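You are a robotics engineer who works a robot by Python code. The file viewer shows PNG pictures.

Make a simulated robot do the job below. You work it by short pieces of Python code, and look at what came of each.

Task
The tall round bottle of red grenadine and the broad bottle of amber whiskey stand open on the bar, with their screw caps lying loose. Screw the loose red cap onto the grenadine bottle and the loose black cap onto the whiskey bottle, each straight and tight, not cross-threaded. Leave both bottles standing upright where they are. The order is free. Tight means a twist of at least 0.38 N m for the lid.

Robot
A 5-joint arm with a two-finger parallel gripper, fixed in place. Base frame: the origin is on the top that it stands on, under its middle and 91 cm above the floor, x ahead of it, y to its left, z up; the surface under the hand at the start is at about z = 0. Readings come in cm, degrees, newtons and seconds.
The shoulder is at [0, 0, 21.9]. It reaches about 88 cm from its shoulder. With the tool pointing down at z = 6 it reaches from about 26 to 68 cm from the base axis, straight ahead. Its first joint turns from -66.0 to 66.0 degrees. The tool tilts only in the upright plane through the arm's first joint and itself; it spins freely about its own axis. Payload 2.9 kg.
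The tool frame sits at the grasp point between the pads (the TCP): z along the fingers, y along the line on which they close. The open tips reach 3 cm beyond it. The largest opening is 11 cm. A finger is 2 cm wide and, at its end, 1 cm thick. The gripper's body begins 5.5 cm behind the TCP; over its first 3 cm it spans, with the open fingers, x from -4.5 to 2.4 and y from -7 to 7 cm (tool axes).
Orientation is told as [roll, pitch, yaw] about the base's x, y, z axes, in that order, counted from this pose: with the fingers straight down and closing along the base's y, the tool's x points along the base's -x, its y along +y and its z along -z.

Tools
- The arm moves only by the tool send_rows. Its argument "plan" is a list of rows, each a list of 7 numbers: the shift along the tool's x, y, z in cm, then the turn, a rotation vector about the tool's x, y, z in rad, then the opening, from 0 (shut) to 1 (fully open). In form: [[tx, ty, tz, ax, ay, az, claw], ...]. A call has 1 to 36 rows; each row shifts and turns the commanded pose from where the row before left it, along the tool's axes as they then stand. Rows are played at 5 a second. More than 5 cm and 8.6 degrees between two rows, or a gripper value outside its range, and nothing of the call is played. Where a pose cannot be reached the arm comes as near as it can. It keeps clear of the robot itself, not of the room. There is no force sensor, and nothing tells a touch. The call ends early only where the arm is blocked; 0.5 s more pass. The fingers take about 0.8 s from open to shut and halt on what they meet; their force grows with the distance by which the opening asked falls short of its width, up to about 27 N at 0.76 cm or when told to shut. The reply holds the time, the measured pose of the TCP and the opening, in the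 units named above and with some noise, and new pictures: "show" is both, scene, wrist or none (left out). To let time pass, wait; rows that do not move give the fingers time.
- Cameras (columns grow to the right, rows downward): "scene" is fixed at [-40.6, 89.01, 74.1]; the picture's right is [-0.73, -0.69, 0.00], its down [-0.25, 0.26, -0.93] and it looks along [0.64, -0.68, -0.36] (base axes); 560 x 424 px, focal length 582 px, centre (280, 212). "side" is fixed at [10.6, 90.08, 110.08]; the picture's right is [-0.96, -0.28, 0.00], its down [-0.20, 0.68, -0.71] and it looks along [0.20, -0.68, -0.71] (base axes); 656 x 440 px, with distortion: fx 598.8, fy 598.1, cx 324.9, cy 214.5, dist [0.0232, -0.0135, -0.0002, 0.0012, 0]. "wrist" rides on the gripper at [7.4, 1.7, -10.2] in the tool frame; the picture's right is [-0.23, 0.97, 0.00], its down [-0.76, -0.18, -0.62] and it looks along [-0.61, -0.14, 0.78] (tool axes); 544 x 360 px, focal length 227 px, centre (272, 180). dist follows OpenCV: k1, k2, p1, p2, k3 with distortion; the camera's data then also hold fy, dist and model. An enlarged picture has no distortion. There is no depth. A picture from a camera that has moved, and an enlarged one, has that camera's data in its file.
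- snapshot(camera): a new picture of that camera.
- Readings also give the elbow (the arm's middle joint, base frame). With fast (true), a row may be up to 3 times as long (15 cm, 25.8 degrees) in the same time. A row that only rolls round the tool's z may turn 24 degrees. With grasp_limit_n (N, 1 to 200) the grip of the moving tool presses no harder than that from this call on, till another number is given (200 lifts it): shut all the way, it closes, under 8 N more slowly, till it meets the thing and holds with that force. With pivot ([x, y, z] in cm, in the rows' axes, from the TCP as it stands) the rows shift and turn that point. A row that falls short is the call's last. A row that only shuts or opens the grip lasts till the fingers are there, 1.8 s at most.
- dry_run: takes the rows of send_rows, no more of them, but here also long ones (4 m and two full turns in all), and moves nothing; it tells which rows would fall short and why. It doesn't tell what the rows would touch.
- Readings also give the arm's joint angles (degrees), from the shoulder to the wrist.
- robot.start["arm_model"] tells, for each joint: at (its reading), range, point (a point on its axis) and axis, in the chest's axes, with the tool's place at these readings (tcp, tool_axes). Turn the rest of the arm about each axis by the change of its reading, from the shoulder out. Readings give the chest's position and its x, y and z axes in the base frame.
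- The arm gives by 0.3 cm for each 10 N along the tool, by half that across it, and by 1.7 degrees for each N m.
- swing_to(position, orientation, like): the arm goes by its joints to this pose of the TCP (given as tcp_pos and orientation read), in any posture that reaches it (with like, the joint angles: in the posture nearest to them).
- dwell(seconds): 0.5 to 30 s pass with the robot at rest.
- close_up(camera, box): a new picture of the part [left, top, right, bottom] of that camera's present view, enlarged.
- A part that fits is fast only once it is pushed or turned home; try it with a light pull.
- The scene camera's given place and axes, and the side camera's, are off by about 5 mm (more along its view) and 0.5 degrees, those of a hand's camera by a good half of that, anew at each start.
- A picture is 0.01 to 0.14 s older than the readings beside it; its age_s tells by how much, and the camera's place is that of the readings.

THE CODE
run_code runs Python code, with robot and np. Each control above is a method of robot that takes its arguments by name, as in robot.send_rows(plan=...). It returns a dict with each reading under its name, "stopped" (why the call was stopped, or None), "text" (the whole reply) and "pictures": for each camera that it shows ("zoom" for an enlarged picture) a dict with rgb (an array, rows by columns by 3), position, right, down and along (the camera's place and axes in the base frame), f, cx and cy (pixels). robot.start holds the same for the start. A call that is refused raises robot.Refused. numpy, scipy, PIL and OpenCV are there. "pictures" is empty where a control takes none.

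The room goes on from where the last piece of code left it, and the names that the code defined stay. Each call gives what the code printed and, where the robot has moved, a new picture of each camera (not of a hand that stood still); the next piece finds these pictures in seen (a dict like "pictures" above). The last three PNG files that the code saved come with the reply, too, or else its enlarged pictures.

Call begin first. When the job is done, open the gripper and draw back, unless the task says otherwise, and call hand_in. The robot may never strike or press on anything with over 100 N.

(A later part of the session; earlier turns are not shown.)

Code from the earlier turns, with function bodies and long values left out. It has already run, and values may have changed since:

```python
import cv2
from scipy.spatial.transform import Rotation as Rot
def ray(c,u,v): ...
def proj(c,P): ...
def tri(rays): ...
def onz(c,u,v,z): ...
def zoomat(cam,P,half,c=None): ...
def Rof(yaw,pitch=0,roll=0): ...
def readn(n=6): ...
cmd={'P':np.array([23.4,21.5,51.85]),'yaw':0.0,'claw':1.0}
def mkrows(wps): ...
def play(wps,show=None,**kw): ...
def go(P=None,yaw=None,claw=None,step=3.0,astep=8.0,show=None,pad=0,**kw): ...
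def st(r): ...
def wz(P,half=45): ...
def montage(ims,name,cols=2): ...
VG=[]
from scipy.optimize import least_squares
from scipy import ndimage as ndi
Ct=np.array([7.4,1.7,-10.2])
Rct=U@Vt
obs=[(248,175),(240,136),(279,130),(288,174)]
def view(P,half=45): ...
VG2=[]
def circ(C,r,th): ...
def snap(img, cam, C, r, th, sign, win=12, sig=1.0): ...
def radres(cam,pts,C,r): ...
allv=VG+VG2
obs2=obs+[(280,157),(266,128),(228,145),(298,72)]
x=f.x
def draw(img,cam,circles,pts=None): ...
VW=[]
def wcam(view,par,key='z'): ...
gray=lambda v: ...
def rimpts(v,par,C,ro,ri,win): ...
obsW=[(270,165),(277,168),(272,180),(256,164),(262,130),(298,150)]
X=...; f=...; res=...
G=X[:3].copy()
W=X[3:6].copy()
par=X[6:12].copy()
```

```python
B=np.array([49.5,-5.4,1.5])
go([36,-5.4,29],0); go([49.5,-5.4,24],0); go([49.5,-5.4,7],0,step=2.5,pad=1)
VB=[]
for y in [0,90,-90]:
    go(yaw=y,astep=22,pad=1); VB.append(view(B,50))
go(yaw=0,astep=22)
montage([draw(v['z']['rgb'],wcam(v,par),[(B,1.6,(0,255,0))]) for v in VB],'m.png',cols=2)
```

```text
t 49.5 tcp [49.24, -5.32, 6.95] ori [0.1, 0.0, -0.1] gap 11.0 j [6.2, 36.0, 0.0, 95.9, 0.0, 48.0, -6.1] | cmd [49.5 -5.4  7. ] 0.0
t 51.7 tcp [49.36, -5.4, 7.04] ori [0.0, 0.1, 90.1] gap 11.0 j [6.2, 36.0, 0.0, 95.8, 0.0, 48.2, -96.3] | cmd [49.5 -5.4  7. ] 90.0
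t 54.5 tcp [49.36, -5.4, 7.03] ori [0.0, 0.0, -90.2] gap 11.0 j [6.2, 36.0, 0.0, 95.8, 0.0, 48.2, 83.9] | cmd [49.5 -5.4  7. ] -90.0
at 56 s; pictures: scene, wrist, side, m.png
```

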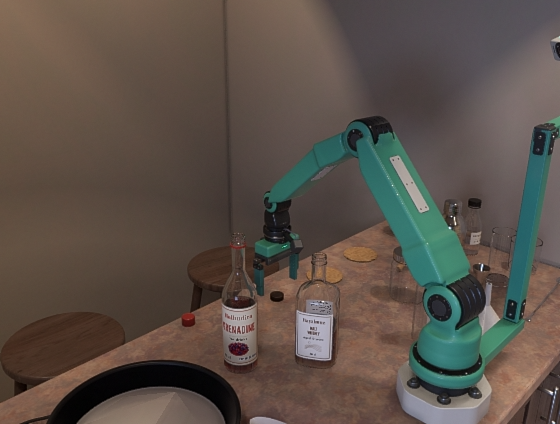

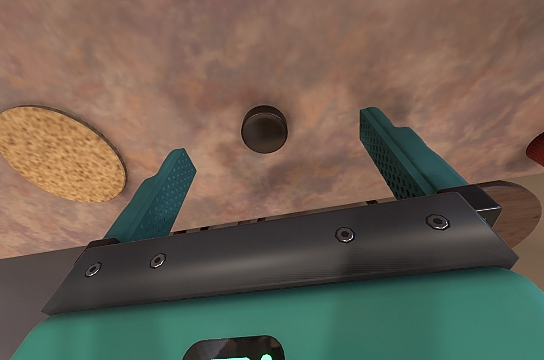

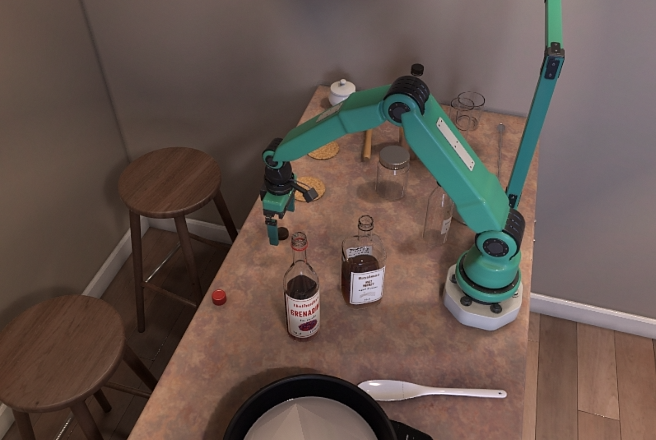

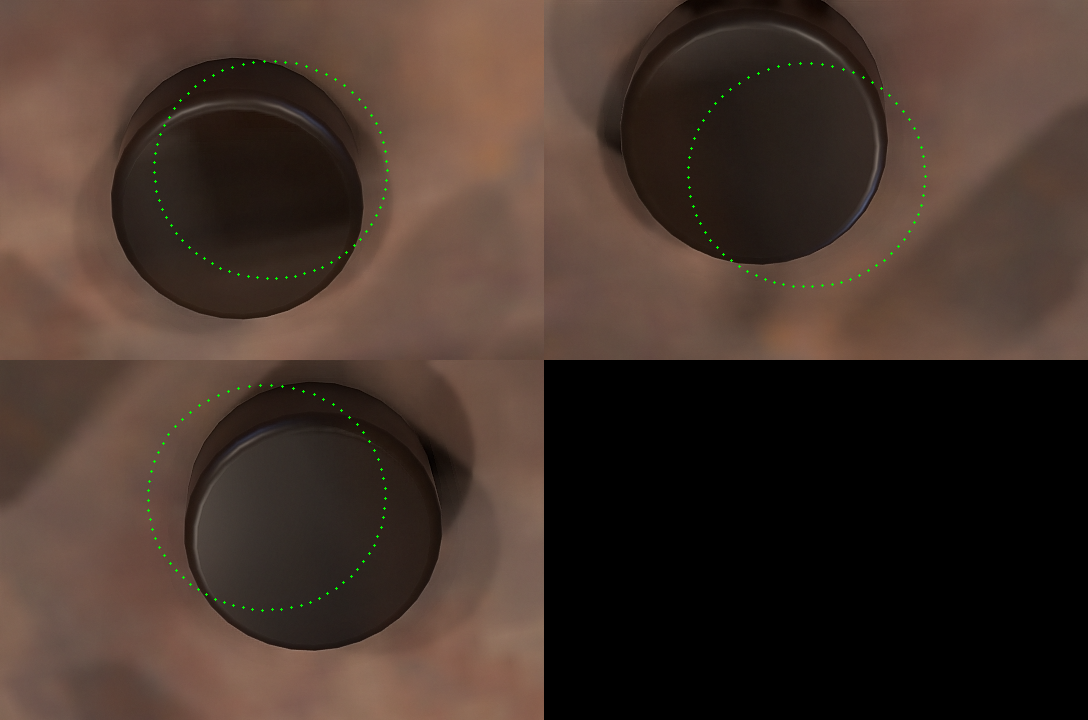

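```python
def fitcap(V,obs,r0,h0,img=gray,sign=+1,zb=None):
    P,e=tri([ray(wcam(v,par),*p) for v,p in zip(V,obs)]); print('tri',P,e)
    x=np.r_[P,r0,P[2]-h0]
    for win in [14,8,5]:
        PT=[]
        for v in V:
            cam=wcam(v,par); a=np.arctan2(cam['position'][1]-x[1],cam['position'][0]-x[0])
            PT.append((snap(img(v),cam,x[:3],x[3],a+np.pi+np.linspace(-1.5,1.5,50),sign,win),snap(img(v),cam,[x[0],x[1],x[4]],x[3],a+np.linspace(-1.0,1.0,30),sign,win)))
        def res(x):
            o=[]
            for v,(a,b) in zip(V,PT): c=wcam(v,par); o+=[radres(c,a,x[:3],x[3]),radres(c,b,[x[0],x[1],x[4]],x[3])]
            return np.concatenate(o)
        f=least_squares(res,x,loss='soft_l1',f_scale=0.04); x=f.x; print(x,np.median(abs(f.fun)))
    montage([draw(v['z']['rgb'],wcam(v,par),[(x[:3],x[3],(0,255,0)),([x[0],x[1],x[4]],x[3],(0,255,255))],np.vstack(p)) for v,p in zip(V,PT)],'m.png',cols=2)
    return x
xb=fitcap(VB,[(237,205),(210,138),(313,171)],1.7,1.6)
```

```text
tri [50.029 -6.035  1.166] [0.06, 0.063, 0.038]
[50.004 -6.034  1.427  1.765  0.126] 0.03381070939807285
[50.001 -6.041  1.424  1.77   0.205] 0.03863746448180838
[50.002 -6.041  1.421  1.771  0.207] 0.0361499482457166
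at 56 s; pictures: m.png
```

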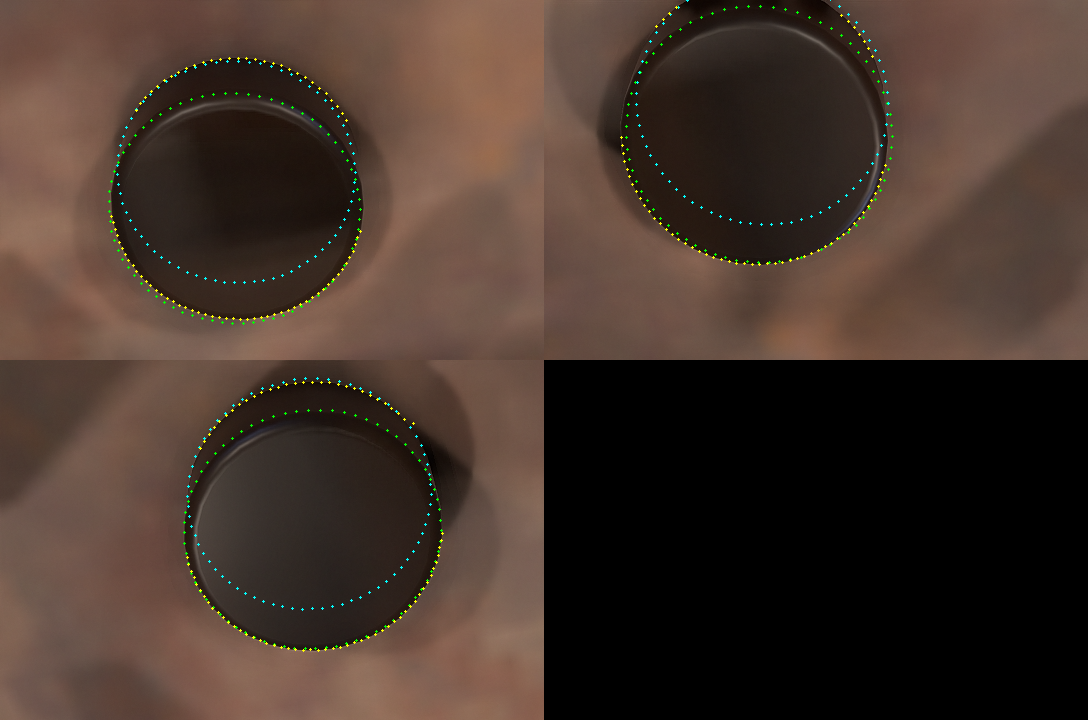

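```python
OFF=np.array([0.12,-0.03,-0.06])
B=xb[:3].copy()
r=go(np.array([B[0],B[1],6])+OFF,0,claw=0.5,pad=2); st(r)
r=go(np.array([B[0],B[1],3.6])+OFF,0,step=1.0,pad=1); st(r)
r=go(yaw=20,astep=20); r=go(yaw=0,astep=20,pad=1); st(r)
v=view([B[0],B[1],1.0],70)
a=zoomat('scene',[50,-6,2],47); b=zoomat('side',[50,-6,2],55)
montage([draw(v['z']['rgb'],wcam(v,par),[(B,1.77,(0,255,0)),(np.array([*v['r']['tcp_pos'][:2],B[2]]),1.77,(255,0,0))]),a['rgb'],b['rgb']],'m.png')
```

```text
t 57.0 tcp [50.02, -5.92, 6.04] ori [0.0, 0.1, 0.0] gap 5.53 j [6.9, 38.1, 0.0, 94.3, 0.0, 47.6, -6.9] | cmd [50.122 -6.071  5.94 ] 0.0
t 58.3 tcp [49.76, -5.99, 3.59] ori [0.0, 0.1, 0.0] gap 5.53 j [6.9, 40.5, 0.0, 95.0, 0.0, 44.5, -6.9] | cmd [50.122 -6.071  3.54 ] 0.0
t 59.8 tcp [49.9, -6.0, 3.75] ori [0.1, 0.0, -0.3] gap 5.53 j [6.9, 40.6, 0.0, 94.8, 0.0, 44.6, -6.6] | cmd [50.122 -6.071  3.54 ] 0.0
t 60.3 tcp [49.89, -5.98, 3.76] ori [0.1, -0.1, -0.2] gap 5.53 j [6.9, 40.5, 0.0, 94.8, 0.0, 44.6, -6.7] | cmd [50.122 -6.071  3.54 ] 0.0
at 60 s; pictures: scene, wrist, side, m.png
```

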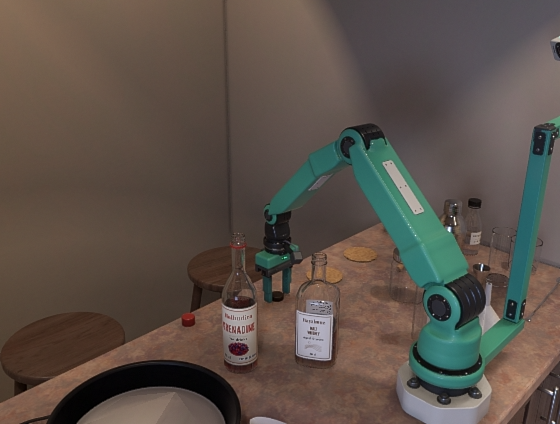

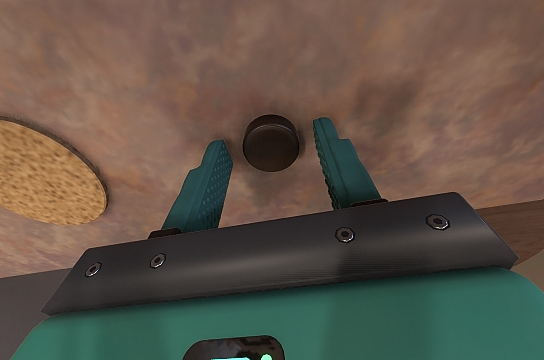

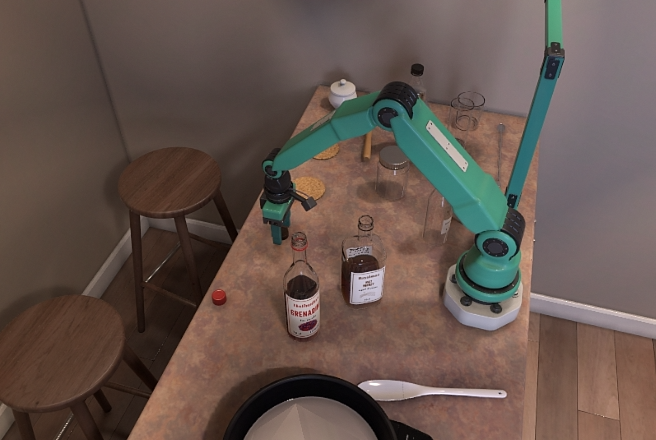

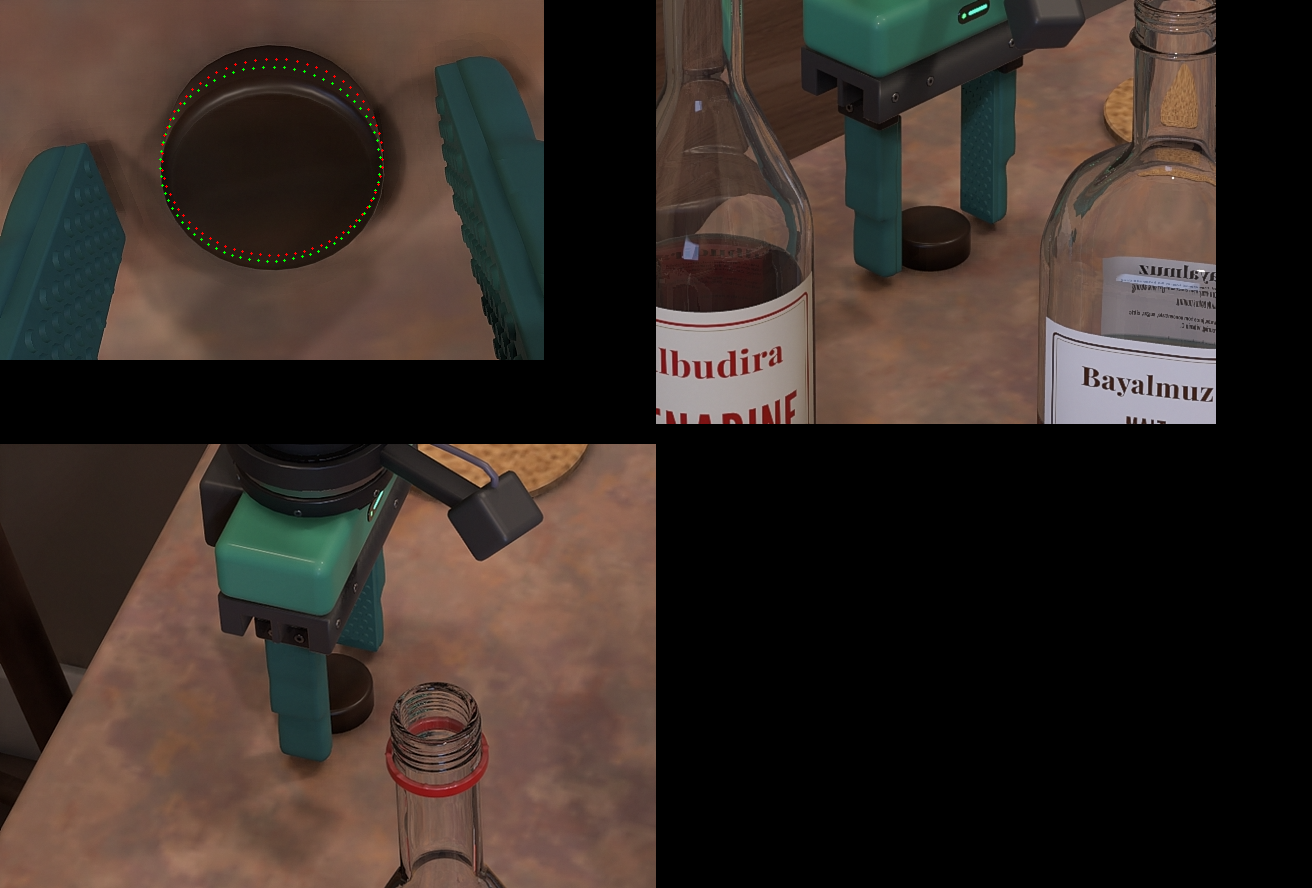

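```python
r=go(cmd['P']+[0.2,-0.04,-0.42],pad=1); st(r)
r=go(yaw=-15,astep=20); r=go(yaw=0,astep=20,pad=1); st(r)
v=view([B[0],B[1],1.0],70)
a=zoomat('scene',[50,-6,2],47)
montage([draw(v['z']['rgb'],wcam(v,par),[(B,1.77,(0,255,0)),(np.array([*v['r']['tcp_pos'][:2],B[2]]),1.77,(255,0,0))]),a['rgb']],'m.png')
```

```text
t 60.9 tcp [50.22, -6.05, 3.18] ori [0.1, 0.0, -0.2] gap 5.53 j [7.0, 41.3, 0.0, 94.3, 0.0, 44.4, -6.8] | cmd [50.322 -6.111  3.12 ] 0.0
t 62.5 tcp [50.23, -6.07, 3.17] ori [-0.1, 0.1, -0.1] gap 5.53 j [7.0, 41.3, 0.0, 94.3, 0.0, 44.4, -6.8] | cmd [50.322 -6.111  3.12 ] 0.0
t 63.0 tcp [50.23, -6.07, 3.17] ori [-0.1, 0.1, -0.2] gap 5.53 j [7.0, 41.3, 0.0, 94.3, 0.0, 44.4, -6.8] | cmd [50.322 -6.111  3.12 ] 0.0
at 63 s; pictures: scene, wrist, side, m.png
```

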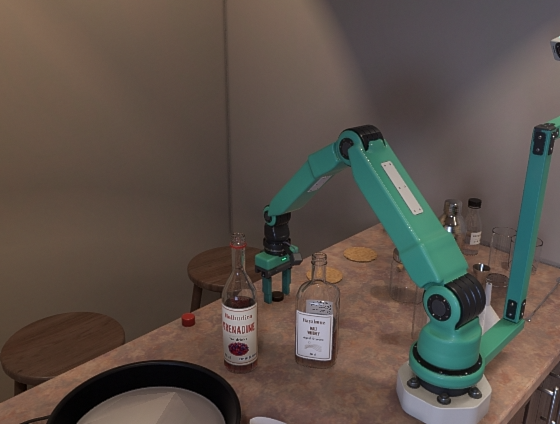

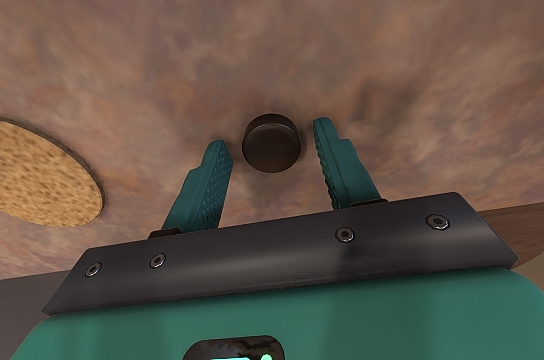

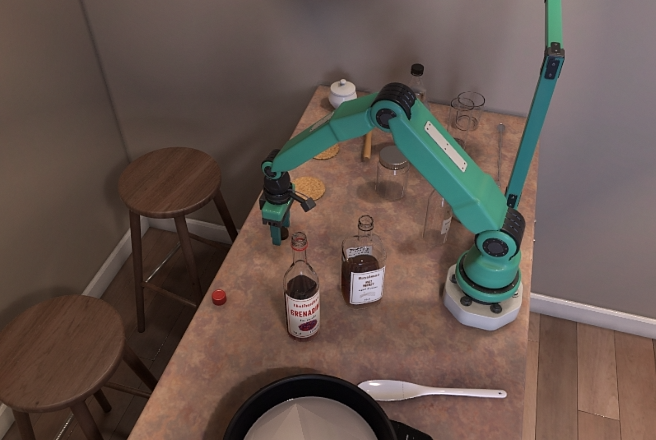

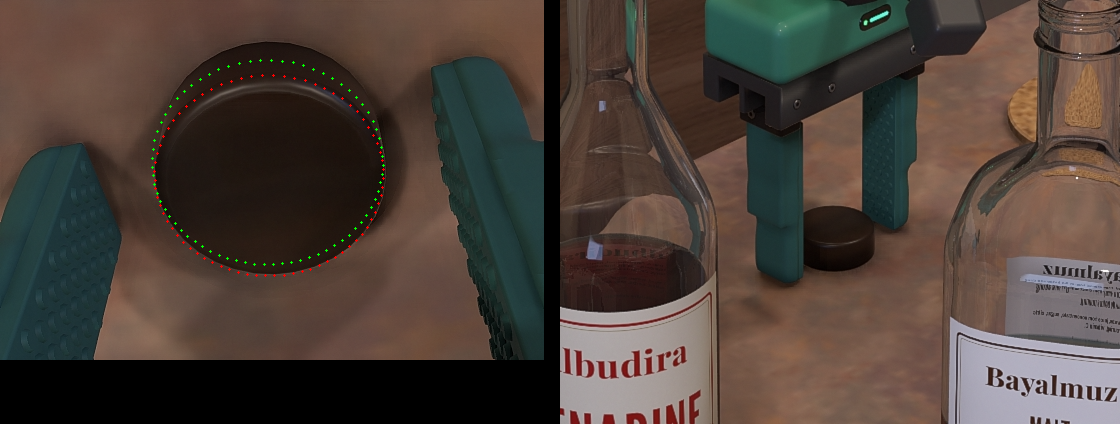

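```python
def grip(c,limit=None,n=2):
    kw={} if limit is None else dict(grasp_limit_n=limit)
    return play([(cmd['P'].copy(),cmd['yaw'],c)]*n,**kw)
r=go(yaw=90,astep=20,pad=1); st(r)
v1=view([B[0],B[1],1.0],70)
r=grip(0.36); r=grip(0.0,8); st(r)
v2=view([B[0],B[1],1.0],70)
r=grip(0.45,8)
r=go(yaw=0,astep=20,pad=1); st(r)
v3=view([B[0],B[1],1.0],70)
r=grip(0.0,8); st(r); r=grip(0.0,200); st(r)
v4=view([B[0],B[1],1.0],70)
montage([draw(v['z']['rgb'],wcam(v,par),[(np.array([*v['r']['tcp_pos'][:2],B[2]]),1.77,(255,0,0))]) for v in [v1,v2,v3,v4]],'m.png')
```

```text
t 64.6 tcp [50.25, -6.07, 3.23] ori [0.0, 0.0, 90.1] gap 5.53 j [7.0, 41.3, 0.0, 94.2, 0.0, 44.5, -97.1] | cmd [50.322 -6.111  3.12 ] 90.0
t 65.1 tcp [50.25, -6.07, 3.23] ori [0.0, 0.0, 90.0] gap 5.53 j [7.0, 41.3, 0.0, 94.2, 0.0, 44.5, -97.0] | cmd [50.322 -6.111  3.12 ] 90.0
t 66.8 tcp [50.07, -6.07, 3.24] ori [0.0, 0.0, 90.0] gap 3.48 j [7.0, 41.3, 0.0, 94.2, 0.0, 44.5, -97.0] | cmd [50.322 -6.111  3.12 ] 90.0
t 67.3 tcp [50.07, -6.07, 3.24] ori [0.0, 0.0, 90.0] gap 3.48 j [7.0, 41.3, 0.0, 94.2, 0.0, 44.5, -97.0] | cmd [50.322 -6.111  3.12 ] 90.0
t 69.8 tcp [50.13, -6.1, 3.16] ori [0.0, -0.1, -0.3] gap 4.99 j [6.9, 41.2, 0.0, 94.4, 0.0, 44.4, -6.7] | cmd [50.322 -6.111  3.12 ] 0.0
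t 70.3 tcp [50.14, -6.11, 3.16] ori [0.0, -0.1, -0.2] gap 4.99 j [6.9, 41.2, 0.0, 94.4, 0.0, 44.4, -6.8] | cmd [50.322 -6.111  3.12 ] 0.0
t 72.0 tcp [50.14, -6.11, 3.16] ori [0.0, -0.1, -0.2] gap 3.5 j [6.9, 41.2, 0.0, 94.4, 0.0, 44.4, -6.8] | cmd [50.322 -6.111  3.12 ] 0.0
t 72.5 tcp [50.14, -6.11, 3.16] ori [0.0, -0.1, -0.2] gap 3.46 j [6.9, 41.2, 0.0, 94.4, 0.0, 44.4, -6.8] | cmd [50.322 -6.111  3.12 ] 0.0
t 73.0 tcp [50.14, -6.11, 3.16] ori [0.0, -0.1, -0.2] gap 3.46 j [6.9, 41.2, 0.0, 94.4, 0.0, 44.4, -6.8] | cmd [50.322 -6.111  3.12 ] 0.0
at 73 s; pictures: scene, wrist, side, m.png
```

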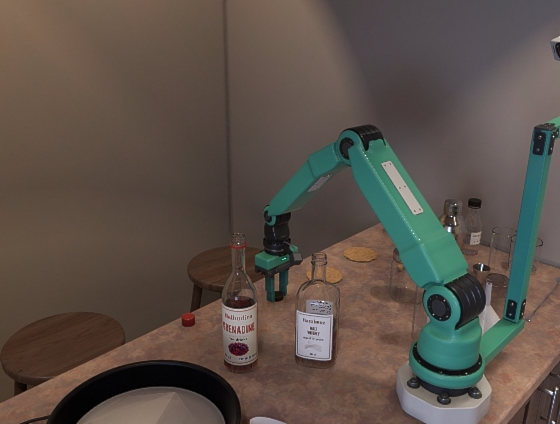

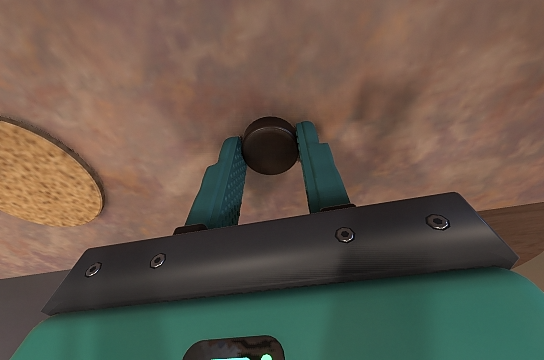

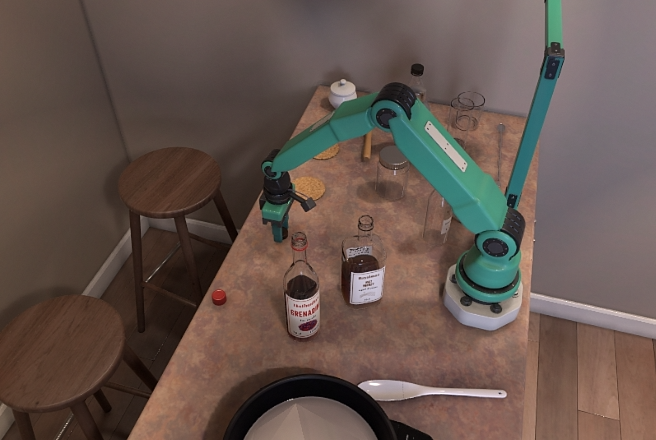

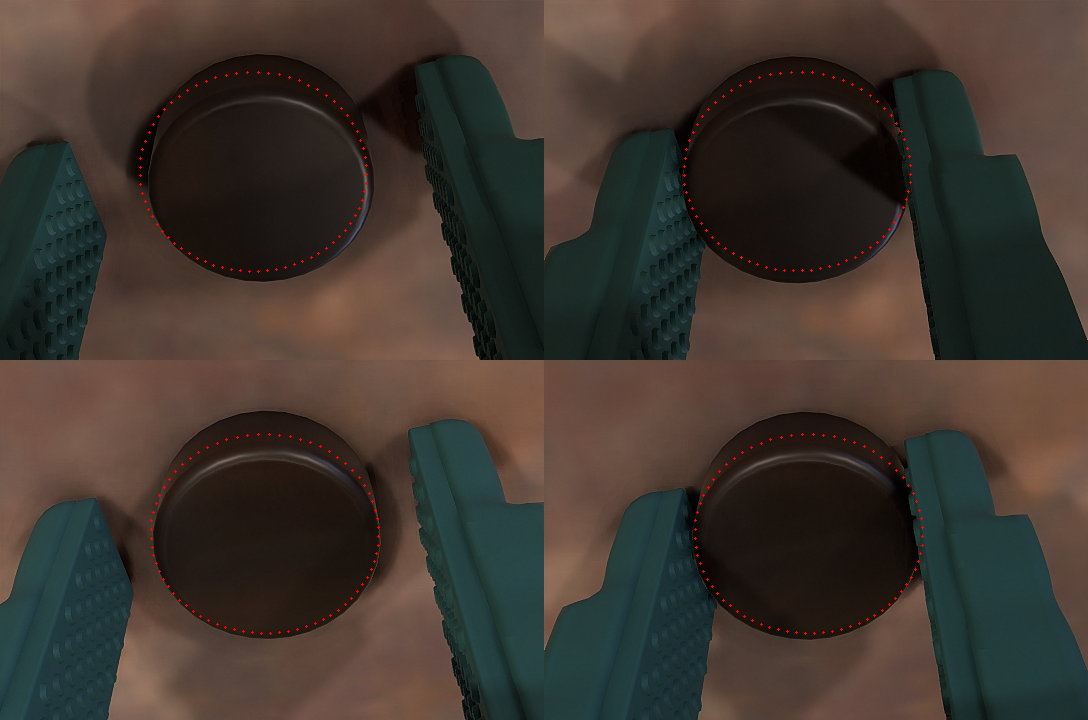

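```python
am=robot.start['arm_model']
def fk(j):
    p=np.array(am['tcp'],float); Rm=np.array(am['tool_axes'],float).T
    for i in reversed(range(7)):
        ax=np.array(am['axis'][i],float)
        if not ax.any(): continue
        Q=Rot.from_rotvec(ax/np.linalg.norm(ax)*np.radians(j[i]-am['at'][i])).as_matrix(); o=np.array(am['point'][i])
        p=o+Q@(p-o); Rm=Q@Rm
    return p+[0,0,21.9]
def st(r): print('t',r['time'],'tcp',r['tcp_pos'],'fk',np.round(fk(r['joint angles']),2),'ori',r['orientation'],'gap',r['finger_gap'],'j',[r['joint angles'][i] for i in (0,1,3,5,6)],'| cmd',np.round(cmd['P'],2),round(cmd['yaw'],2))
for v in allv[4:]+VW+VB+[v1,v2,v3,v4]: print(v['cmdP'],np.array(v['r']['tcp_pos'])-v['cmdP'],fk(v['r']['joint angles'])-v['cmdP'])
vheld=v4
r=go(cmd['P']+[0,0,3],step=1.0); r=go([46,-6,31]); st(r)
r=go(np.array([W[0],W[1],31])+OFF); 
r=go(np.array([W[0],W[1],28.8])+OFF,step=1); r=go(yaw=90,astep=20,pad=1); 
def tri3(P,hw=60,name='m.png',circ=None):
    v=view(P,hw); a=zoomat('scene',P,47); b=zoomat('side',P,55)
    montage([v['z']['rgb'] if circ is None else draw(v['z']['rgb'],wcam(v,par),circ),a['rgb'],b['rgb']],name)
    v['scene']=a; v['side']=b
    return v
t1=tri3(W+[0,0,0.5],circ=[(W,1.41,(0,255,0))])
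```

```text
[36.37 19.3  33.6 ] [-0.23  0.08  0.17] [-0.194  0.095  0.183]
[41.5 19.3 35. ] [-0.31  0.2   0.18] [-0.185  0.139  0.155]
[41.5 26.  35. ] [-0.18  0.1  -0.01] [-0.05  -0.001  0.114]
[41.5 12.  35. ] [-0.22  0.02  0.11] [-0.163  0.006  0.16 ]
[26.5  6.4 29. ] [-0.19 -0.09  0.22] [-0.201 -0.088  0.235]
[26.5  6.4 29. ] [-0.11 -0.03  0.05] [-0.104 -0.017  0.093]
[26.5  6.4 29. ] [-0.12 -0.05  0.03] [-0.149  0.024  0.093]
[26.5  6.4 29. ] [-0.08 -0.02  0.02] [-0.129  0.078  0.093]
[31.   6.4 29. ] [-0.16  0.29  0.13] [-0.136  0.158  0.178]
[29. -0. 29.] [-0.11  0.14  0.18] [-0.151  0.149  0.14 ]
[49.5 -5.4  7. ] [-0.26  0.08 -0.05] [-0.164  0.037  0.054]
[49.5 -5.4  7. ] [-0.14  0.    0.04] [-0.161  0.037  0.102]
[49.5 -5.4  7. ] [-0.14  0.    0.03] [-0.164  0.039  0.102]
[50.322 -6.111  3.12 ] [-0.072  0.041  0.11 ] [-0.161 -0.051  0.09 ]
[50.322 -6.111  3.12 ] [-0.252  0.041  0.12 ] [-0.161 -0.051  0.09 ]
[50.322 -6.111  3.12 ] [-0.182  0.001  0.04 ] [-0.233  0.046  0.088]
[50.322 -6.111  3.12 ] [-0.182  0.001  0.04 ] [-0.233  0.046  0.088]
t 76.5 tcp [45.83, -6.11, 31.2] fk [45.83 -6.12 31.18] ori [0.0, -0.1, -0.2] gap 3.46 j [7.6, 16.0, 83.1, 80.8, -7.5] | cmd [46. -6. 31.] 0.0
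t 81.8 tcp [26.3, 6.39, 28.87] fk [26.37  6.28 28.86] ori [0.0, 0.0, 89.9] gap 3.46 j [-13.4, -15.7, 121.5, 74.2, -76.5] | cmd [26.56  6.32 28.74] 90.0
at 82 s; pictures: scene, wrist, side, m.png
```

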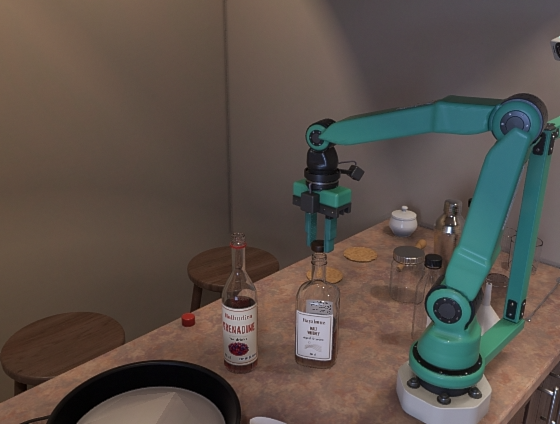

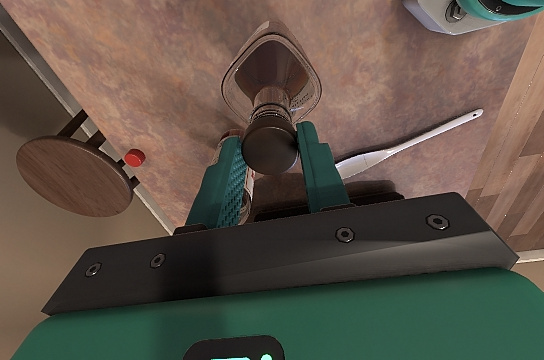

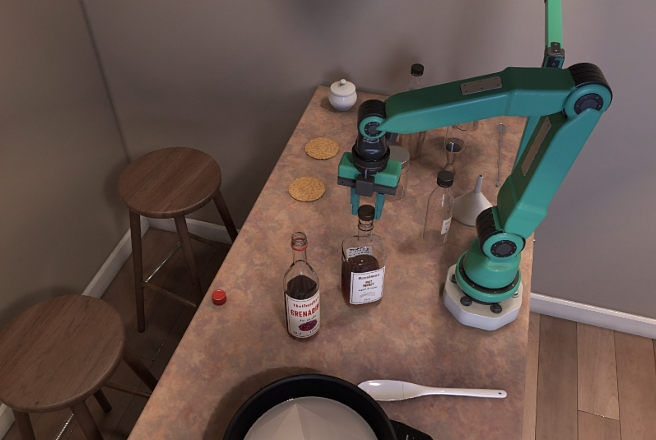

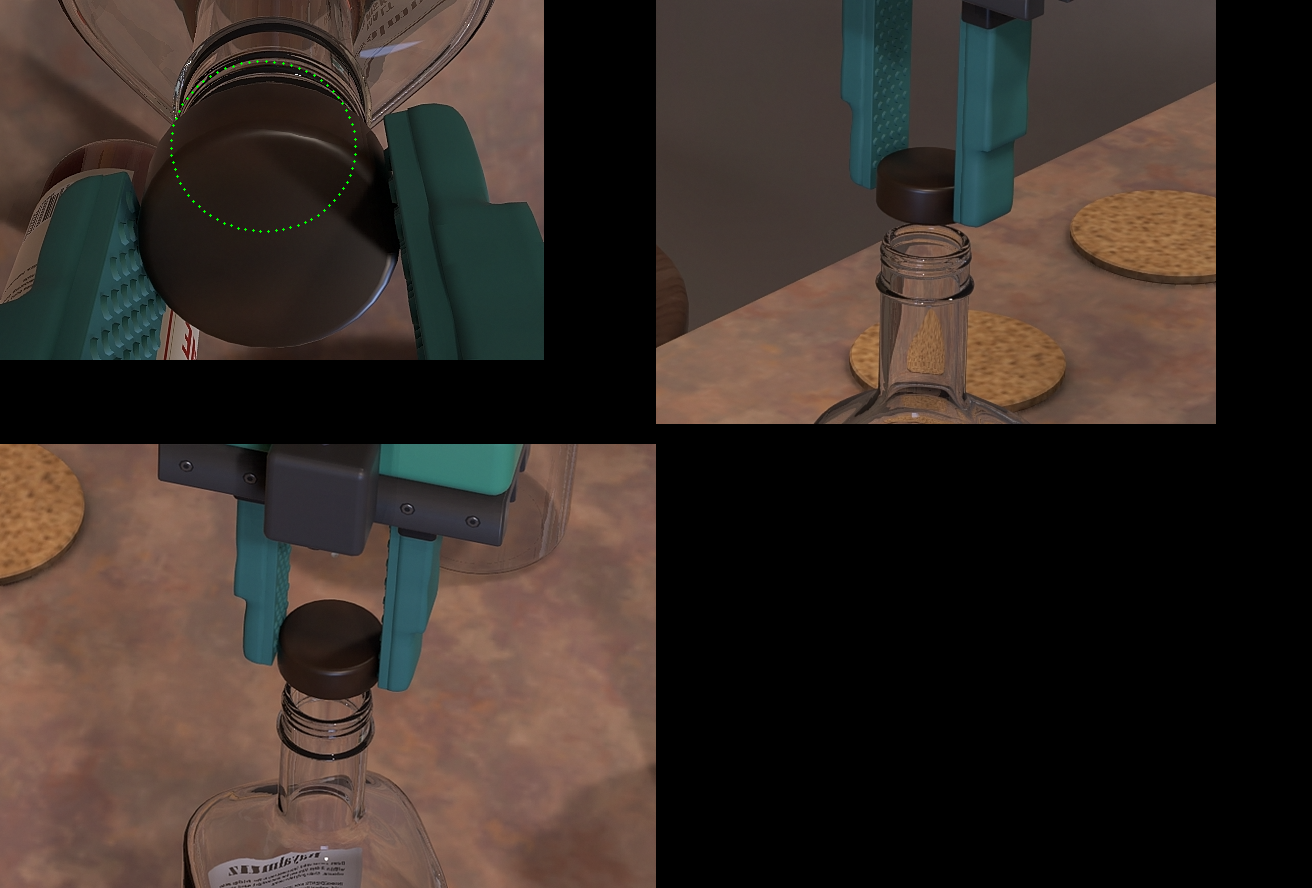

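```python
for v,j in zip(VG,[[-28.9,6.8,0,86.7,0,86.5,29.0],[-28.9,6.6,0,86.75,0,86.6,-60.95],[-28.9,6.7,0,86.75,0,86.6,-150.9],[-28.9,6.7,0,86.7,0,86.6,118.95]]): v['r']['joint angles']=j
def pose(r,w=0.7): return w*fk(r['joint angles'])+(1-w)*np.array(r['tcp_pos'])
def wcam(view,par,key='z'):
    o=view['r']['orientation']; R=Rof(o[2],0,0); P=pose(view['r'])
    Rc=R@Rct@Rot.from_rotvec(par[3:6]).as_matrix()
    z=view[key]
    return dict(position=P+R@(Ct+par[:3]),right=Rc[:,0],down=Rc[:,1],along=Rc[:,2],f=z['f'],cx=z['cx'],cy=z['cy'])
for win in [10,7,5]:
    PG=[rimpts(v,X[6:12],X[:3],X[12],X[13],win) for v in allv]; PW=[rimpts(v,X[6:12],X[3:6],X[14],X[15],win) for v in VW]
    def res(x):
        o=[]
        for v,(a,b) in zip(allv,PG): c=wcam(v,x[6:12]); o+=[radres(c,a,x[:3],x[12]),radres(c,b,x[:3],x[13])]
        for v,(a,b) in zip(VW,PW): c=wcam(v,x[6:12]); o+=[radres(c,a,x[3:6],x[14]),radres(c,b,x[3:6],x[15])]
        return np.r_[np.concatenate(o)/0.2,x[6:9]/0.3,x[9:12]/np.radians(0.3)]
    f=least_squares(res,X,loss='soft_l1',f_scale=0.3); X=f.x; print(X,np.median(abs(f.fun))*0.2)
G=X[:3].copy();W=X[3:6].copy();par=X[6:12].copy()
xb=fitcap(VB,[(237,205),(210,138),(313,171)],1.7,1.6)
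r=go(np.array([W[0]+0.15,W[1]-0.03,28.1]),step=1); r=go(yaw=175,astep=20,pad=1)
t2=tri3(W+[0,0,0.5],circ=[(W,1.41,(0,255,0))]); print(pose(t2['r']),W)
```

```text
[36.242 19.361 30.103 26.42   6.37  24.618 -0.452 -0.042 -0.     0.005
  0.003 -0.004  1.263  1.124  1.444  1.233] 0.02157721685923275
[36.25  19.354 30.075 26.424  6.375 24.672 -0.395 -0.004  0.     0.
  0.002 -0.002  1.295  1.102  1.439  1.242] 0.016244172706292526
[36.252 19.354 30.075 26.423  6.377 24.683 -0.4   -0.009 -0.     0.
  0.002 -0.003  1.299  1.1    1.438  1.244] 0.014055668385820841
tri [50.028 -6.026  1.384] [0.008, 0.022, 0.017]
[50.013 -6.02   1.652  1.761  0.438] 0.007133020743567586
[50.014 -6.02   1.638  1.767  0.46 ] 0.008000464827007336
[50.013 -6.02   1.641  1.766  0.46 ] 0.007663357630206424
t 84.5 tcp [26.24, 6.45, 28.28] fk [26.38  6.43 28.14] ori [0.0, -0.1, 174.7] gap 3.46 j [-13.7, -15.3, 122.4, 73.0, -161.1] | cmd [26.57  6.35 28.1 ] 175.0
[26.341  6.437 28.185] [26.423  6.377 24.683]
at 85 s; pictures: scene, wrist, side, m.png
```

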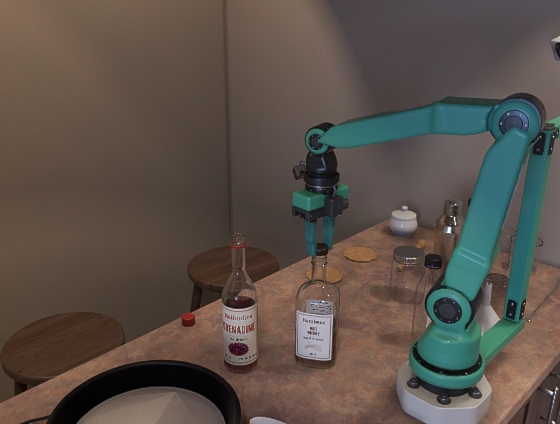

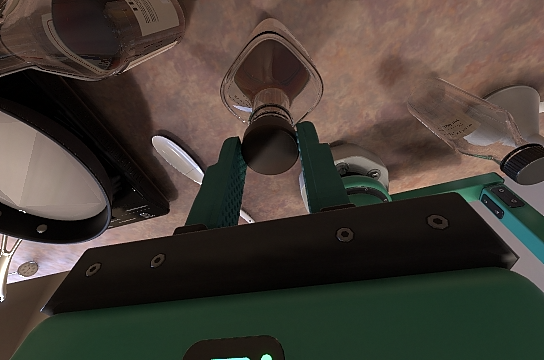

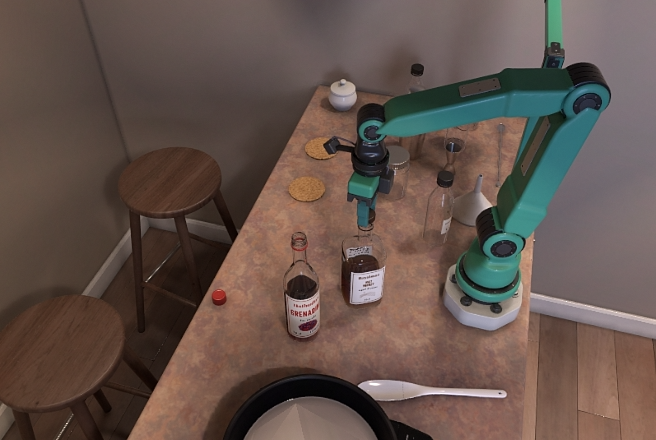

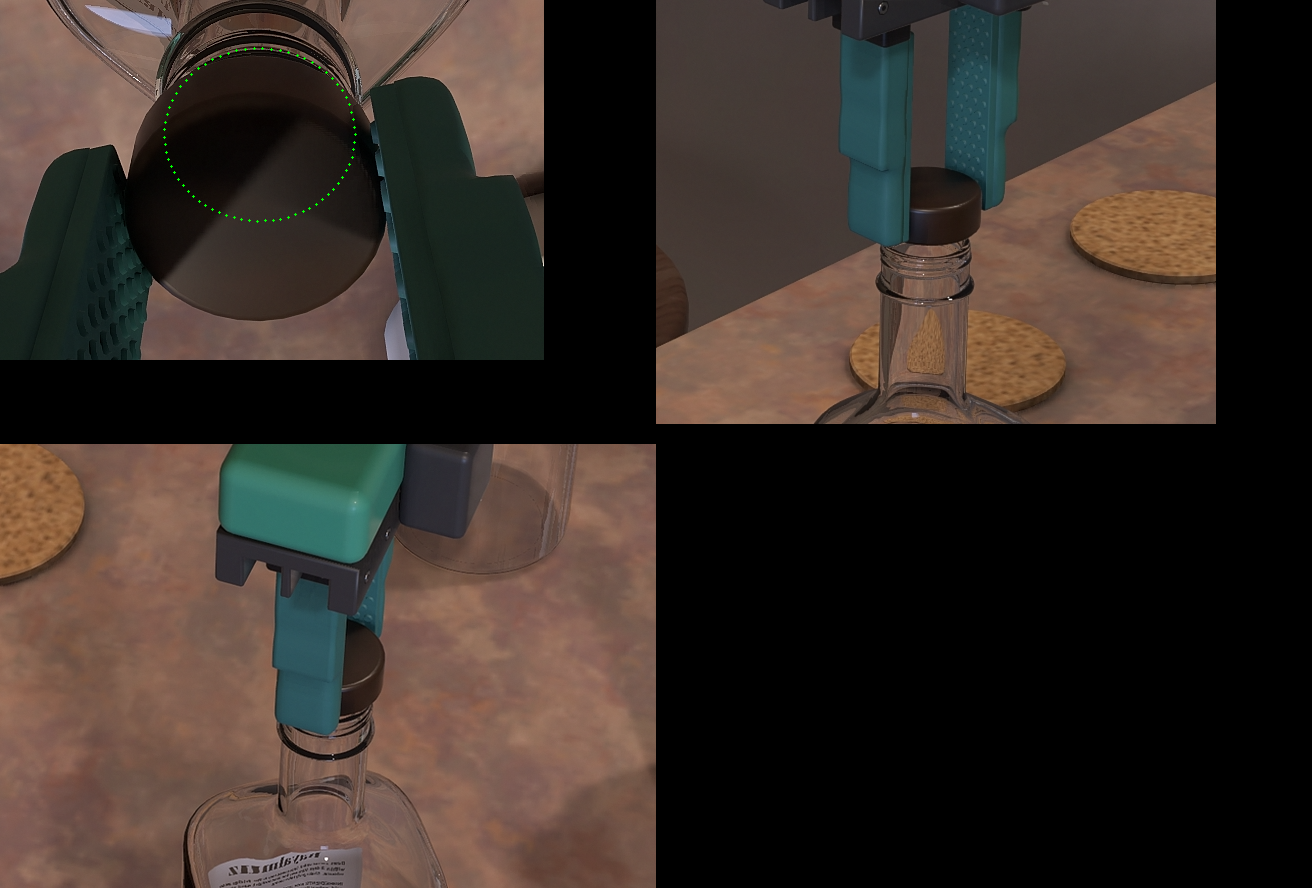

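```python
r=go(cmd['P']+[0.09,-0.03,0],pad=1); st(r)
for i in range(9):
    r=go(cmd['P']+[0,0,-0.15],pad=1); p=pose(r); st(r); print('   give',np.round(p-cmd['P'],2))
    if p[2]-cmd['P'][2]>0.33: break
t3=tri3(W+[0,0,0.5])
```

```text
t 85.0 tcp [26.24, 6.45, 28.29] fk [26.38  6.43 28.14] ori [0.0, -0.1, 174.8] gap 3.46 j [-13.7, -15.3, 122.4, 73.0, -161.1] | cmd [26.66  6.32 28.1 ] 175.0
t 85.5 tcp [26.55, 6.31, 28.01] fk [26.5   6.36 28.05] ori [0.0, -0.1, 174.8] gap 3.46 j [-13.5, -15.1, 122.4, 72.8, -161.2] | cmd [26.66  6.32 27.95] 175.0
   give [-0.15  0.03  0.09]
t 86.1 tcp [26.4, 6.29, 27.76] fk [26.46  6.35 27.87] ori [0.0, -0.1, 174.8] gap 3.46 j [-13.5, -15.1, 122.7, 72.5, -161.2] | cmd [26.66  6.32 27.8 ] 175.0
   give [-0.22  0.02  0.04]
t 86.5 tcp [26.46, 6.39, 27.73] fk [26.49  6.36 27.77] ori [0.0, -0.1, 174.8] gap 3.46 j [-13.5, -15.0, 122.8, 72.3, -161.3] | cmd [26.66  6.32 27.65] 175.0
   give [-0.18  0.05  0.11]
t 87.1 tcp [26.64, 6.33, 27.53] fk [26.49  6.36 27.55] ori [0.0, -0.1, 174.8] gap 3.46 j [-13.5, -14.9, 123.1, 71.9, -161.3] | cmd [26.66  6.32 27.5 ] 175.0
   give [-0.13  0.03  0.04]
t 87.5 tcp [26.39, 6.34, 27.44] fk [26.47  6.35 27.43] ori [0.0, -0.1, 174.8] gap 3.46 j [-13.5, -14.9, 123.3, 71.7, -161.3] | cmd [26.66  6.32 27.35] 175.0
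   give [-0.22  0.03  0.08]
t 88.0 tcp [26.4, 6.37, 27.21] fk [26.5   6.36 27.33] ori [0.0, -0.1, 174.8] gap 3.46 j [-13.5, -14.8, 123.4, 71.5, -161.2] | cmd [26.66  6.32 27.2 ] 175.0
   give [-0.2   0.05  0.09]
t 88.6 tcp [26.51, 6.38, 27.08] fk [26.5   6.36 27.1 ] ori [0.0, -0.1, 174.8] gap 3.46 j [-13.5, -14.7, 123.7, 71.1, -161.2] | cmd [26.66  6.32 27.05] 175.0
   give [-0.16  0.05  0.05]
t 89.0 tcp [26.48, 6.41, 26.97] fk [26.52  6.41 27.  ] ori [0.1, -0.2, 174.8] gap 3.46 j [-13.6, -14.6, 123.8, 70.9, -161.2] | cmd [26.66  6.32 26.9 ] 175.0
   give [-0.16  0.1   0.09]
t 89.6 tcp [26.39, 6.48, 26.73] fk [26.48  6.41 26.78] ori [0.0, -0.1, 174.8] gap 3.46 j [-13.6, -14.5, 124.1, 70.6, -161.2] | cmd [26.66  6.32 26.75] 175.0
   give [-0.21  0.11  0.01]
t 90.1 tcp [26.39, 6.49, 26.73] fk [26.48  6.41 26.78] ori [0.1, -0.2, 174.8] gap 3.46 j [-13.6, -14.5, 124.1, 70.6, -161.1] | cmd [26.66  6.32 26.75] 175.0
at 90 s; pictures: scene, wrist, side, m.png
```

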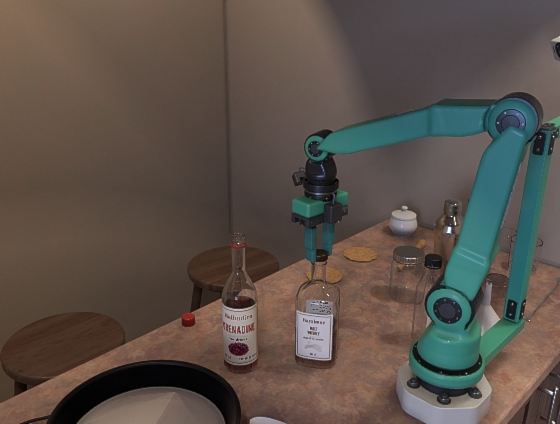

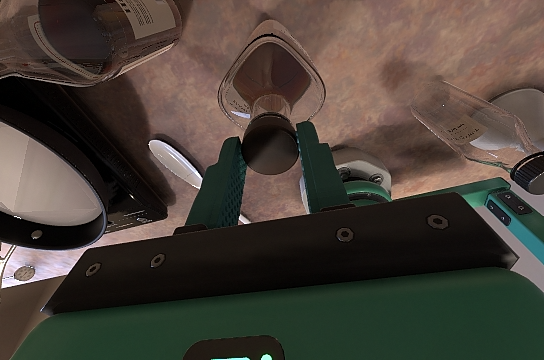

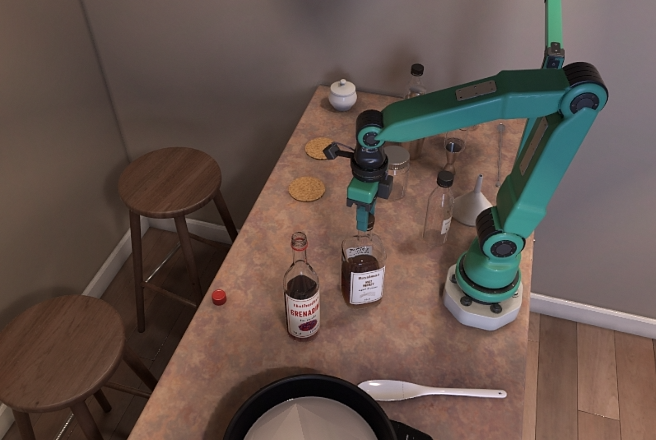

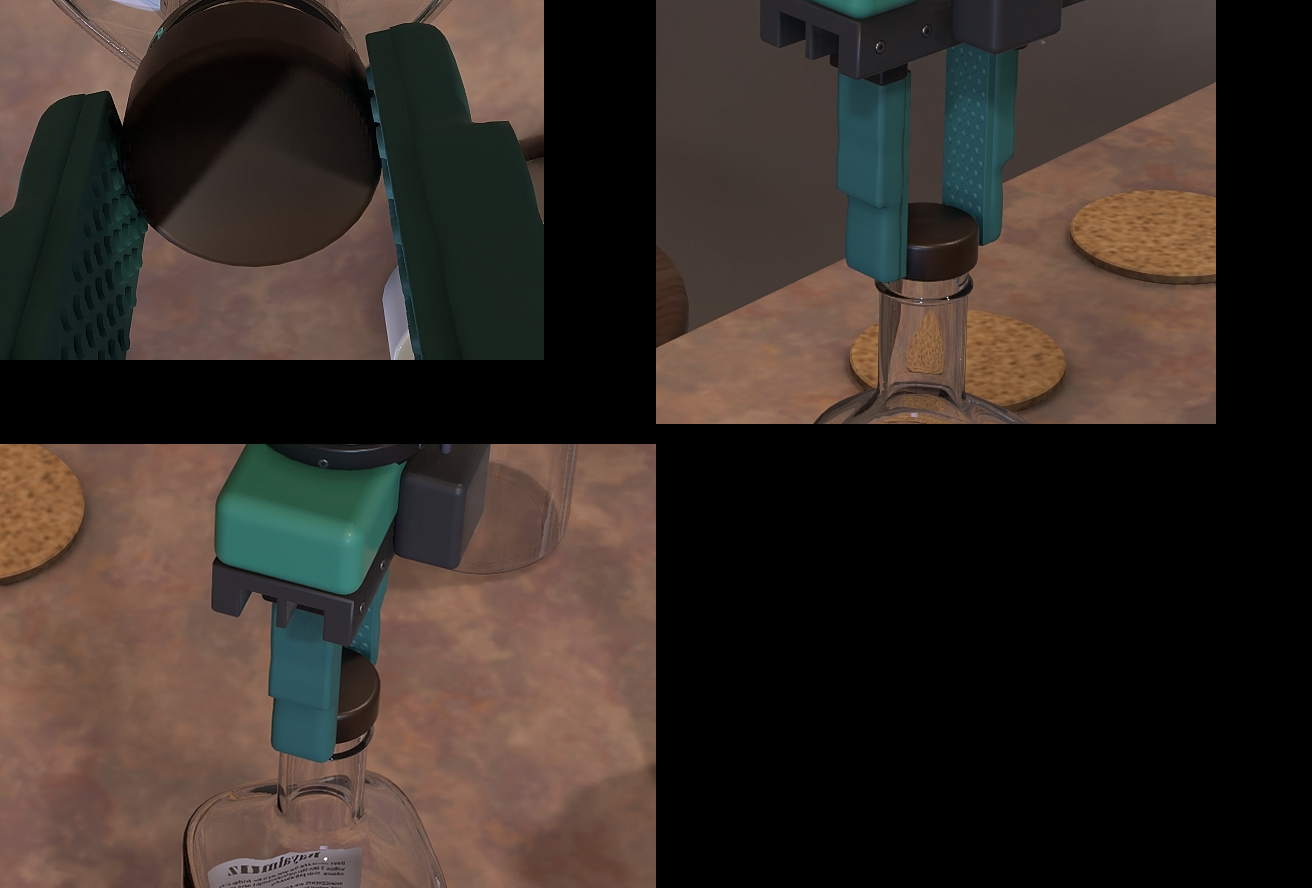

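```python
for i in range(5):
    r=go(cmd['P']+[0,0,-0.12],pad=1); p=pose(r); st(r); print('   give',np.round(p-cmd['P'],2))
    if p[2]-cmd['P'][2]>0.27: break
t4=tri3(W+[0,0,-0.5])
```

```text
t 90.6 tcp [26.38, 6.48, 26.73] fk [26.48  6.41 26.78] ori [0.1, -0.2, 174.8] gap 3.46 j [-13.6, -14.5, 124.1, 70.6, -161.1] | cmd [26.66  6.32 26.63] 175.0
   give [-0.21  0.11  0.13]
t 91.1 tcp [26.37, 6.48, 26.73] fk [26.47  6.4  26.83] ori [0.0, -0.1, 174.8] gap 3.46 j [-13.6, -14.6, 124.1, 70.6, -161.1] | cmd [26.66  6.32 26.51] 175.0
   give [-0.22  0.11  0.29]
t 91.6 tcp [26.36, 6.47, 26.73] fk [26.46  6.4  26.77] ori [0.0, -0.1, 174.8] gap 3.46 j [-13.6, -14.6, 124.2, 70.5, -161.2] | cmd [26.66  6.32 26.51] 175.0
at 92 s; pictures: scene, wrist, side, m.png
```

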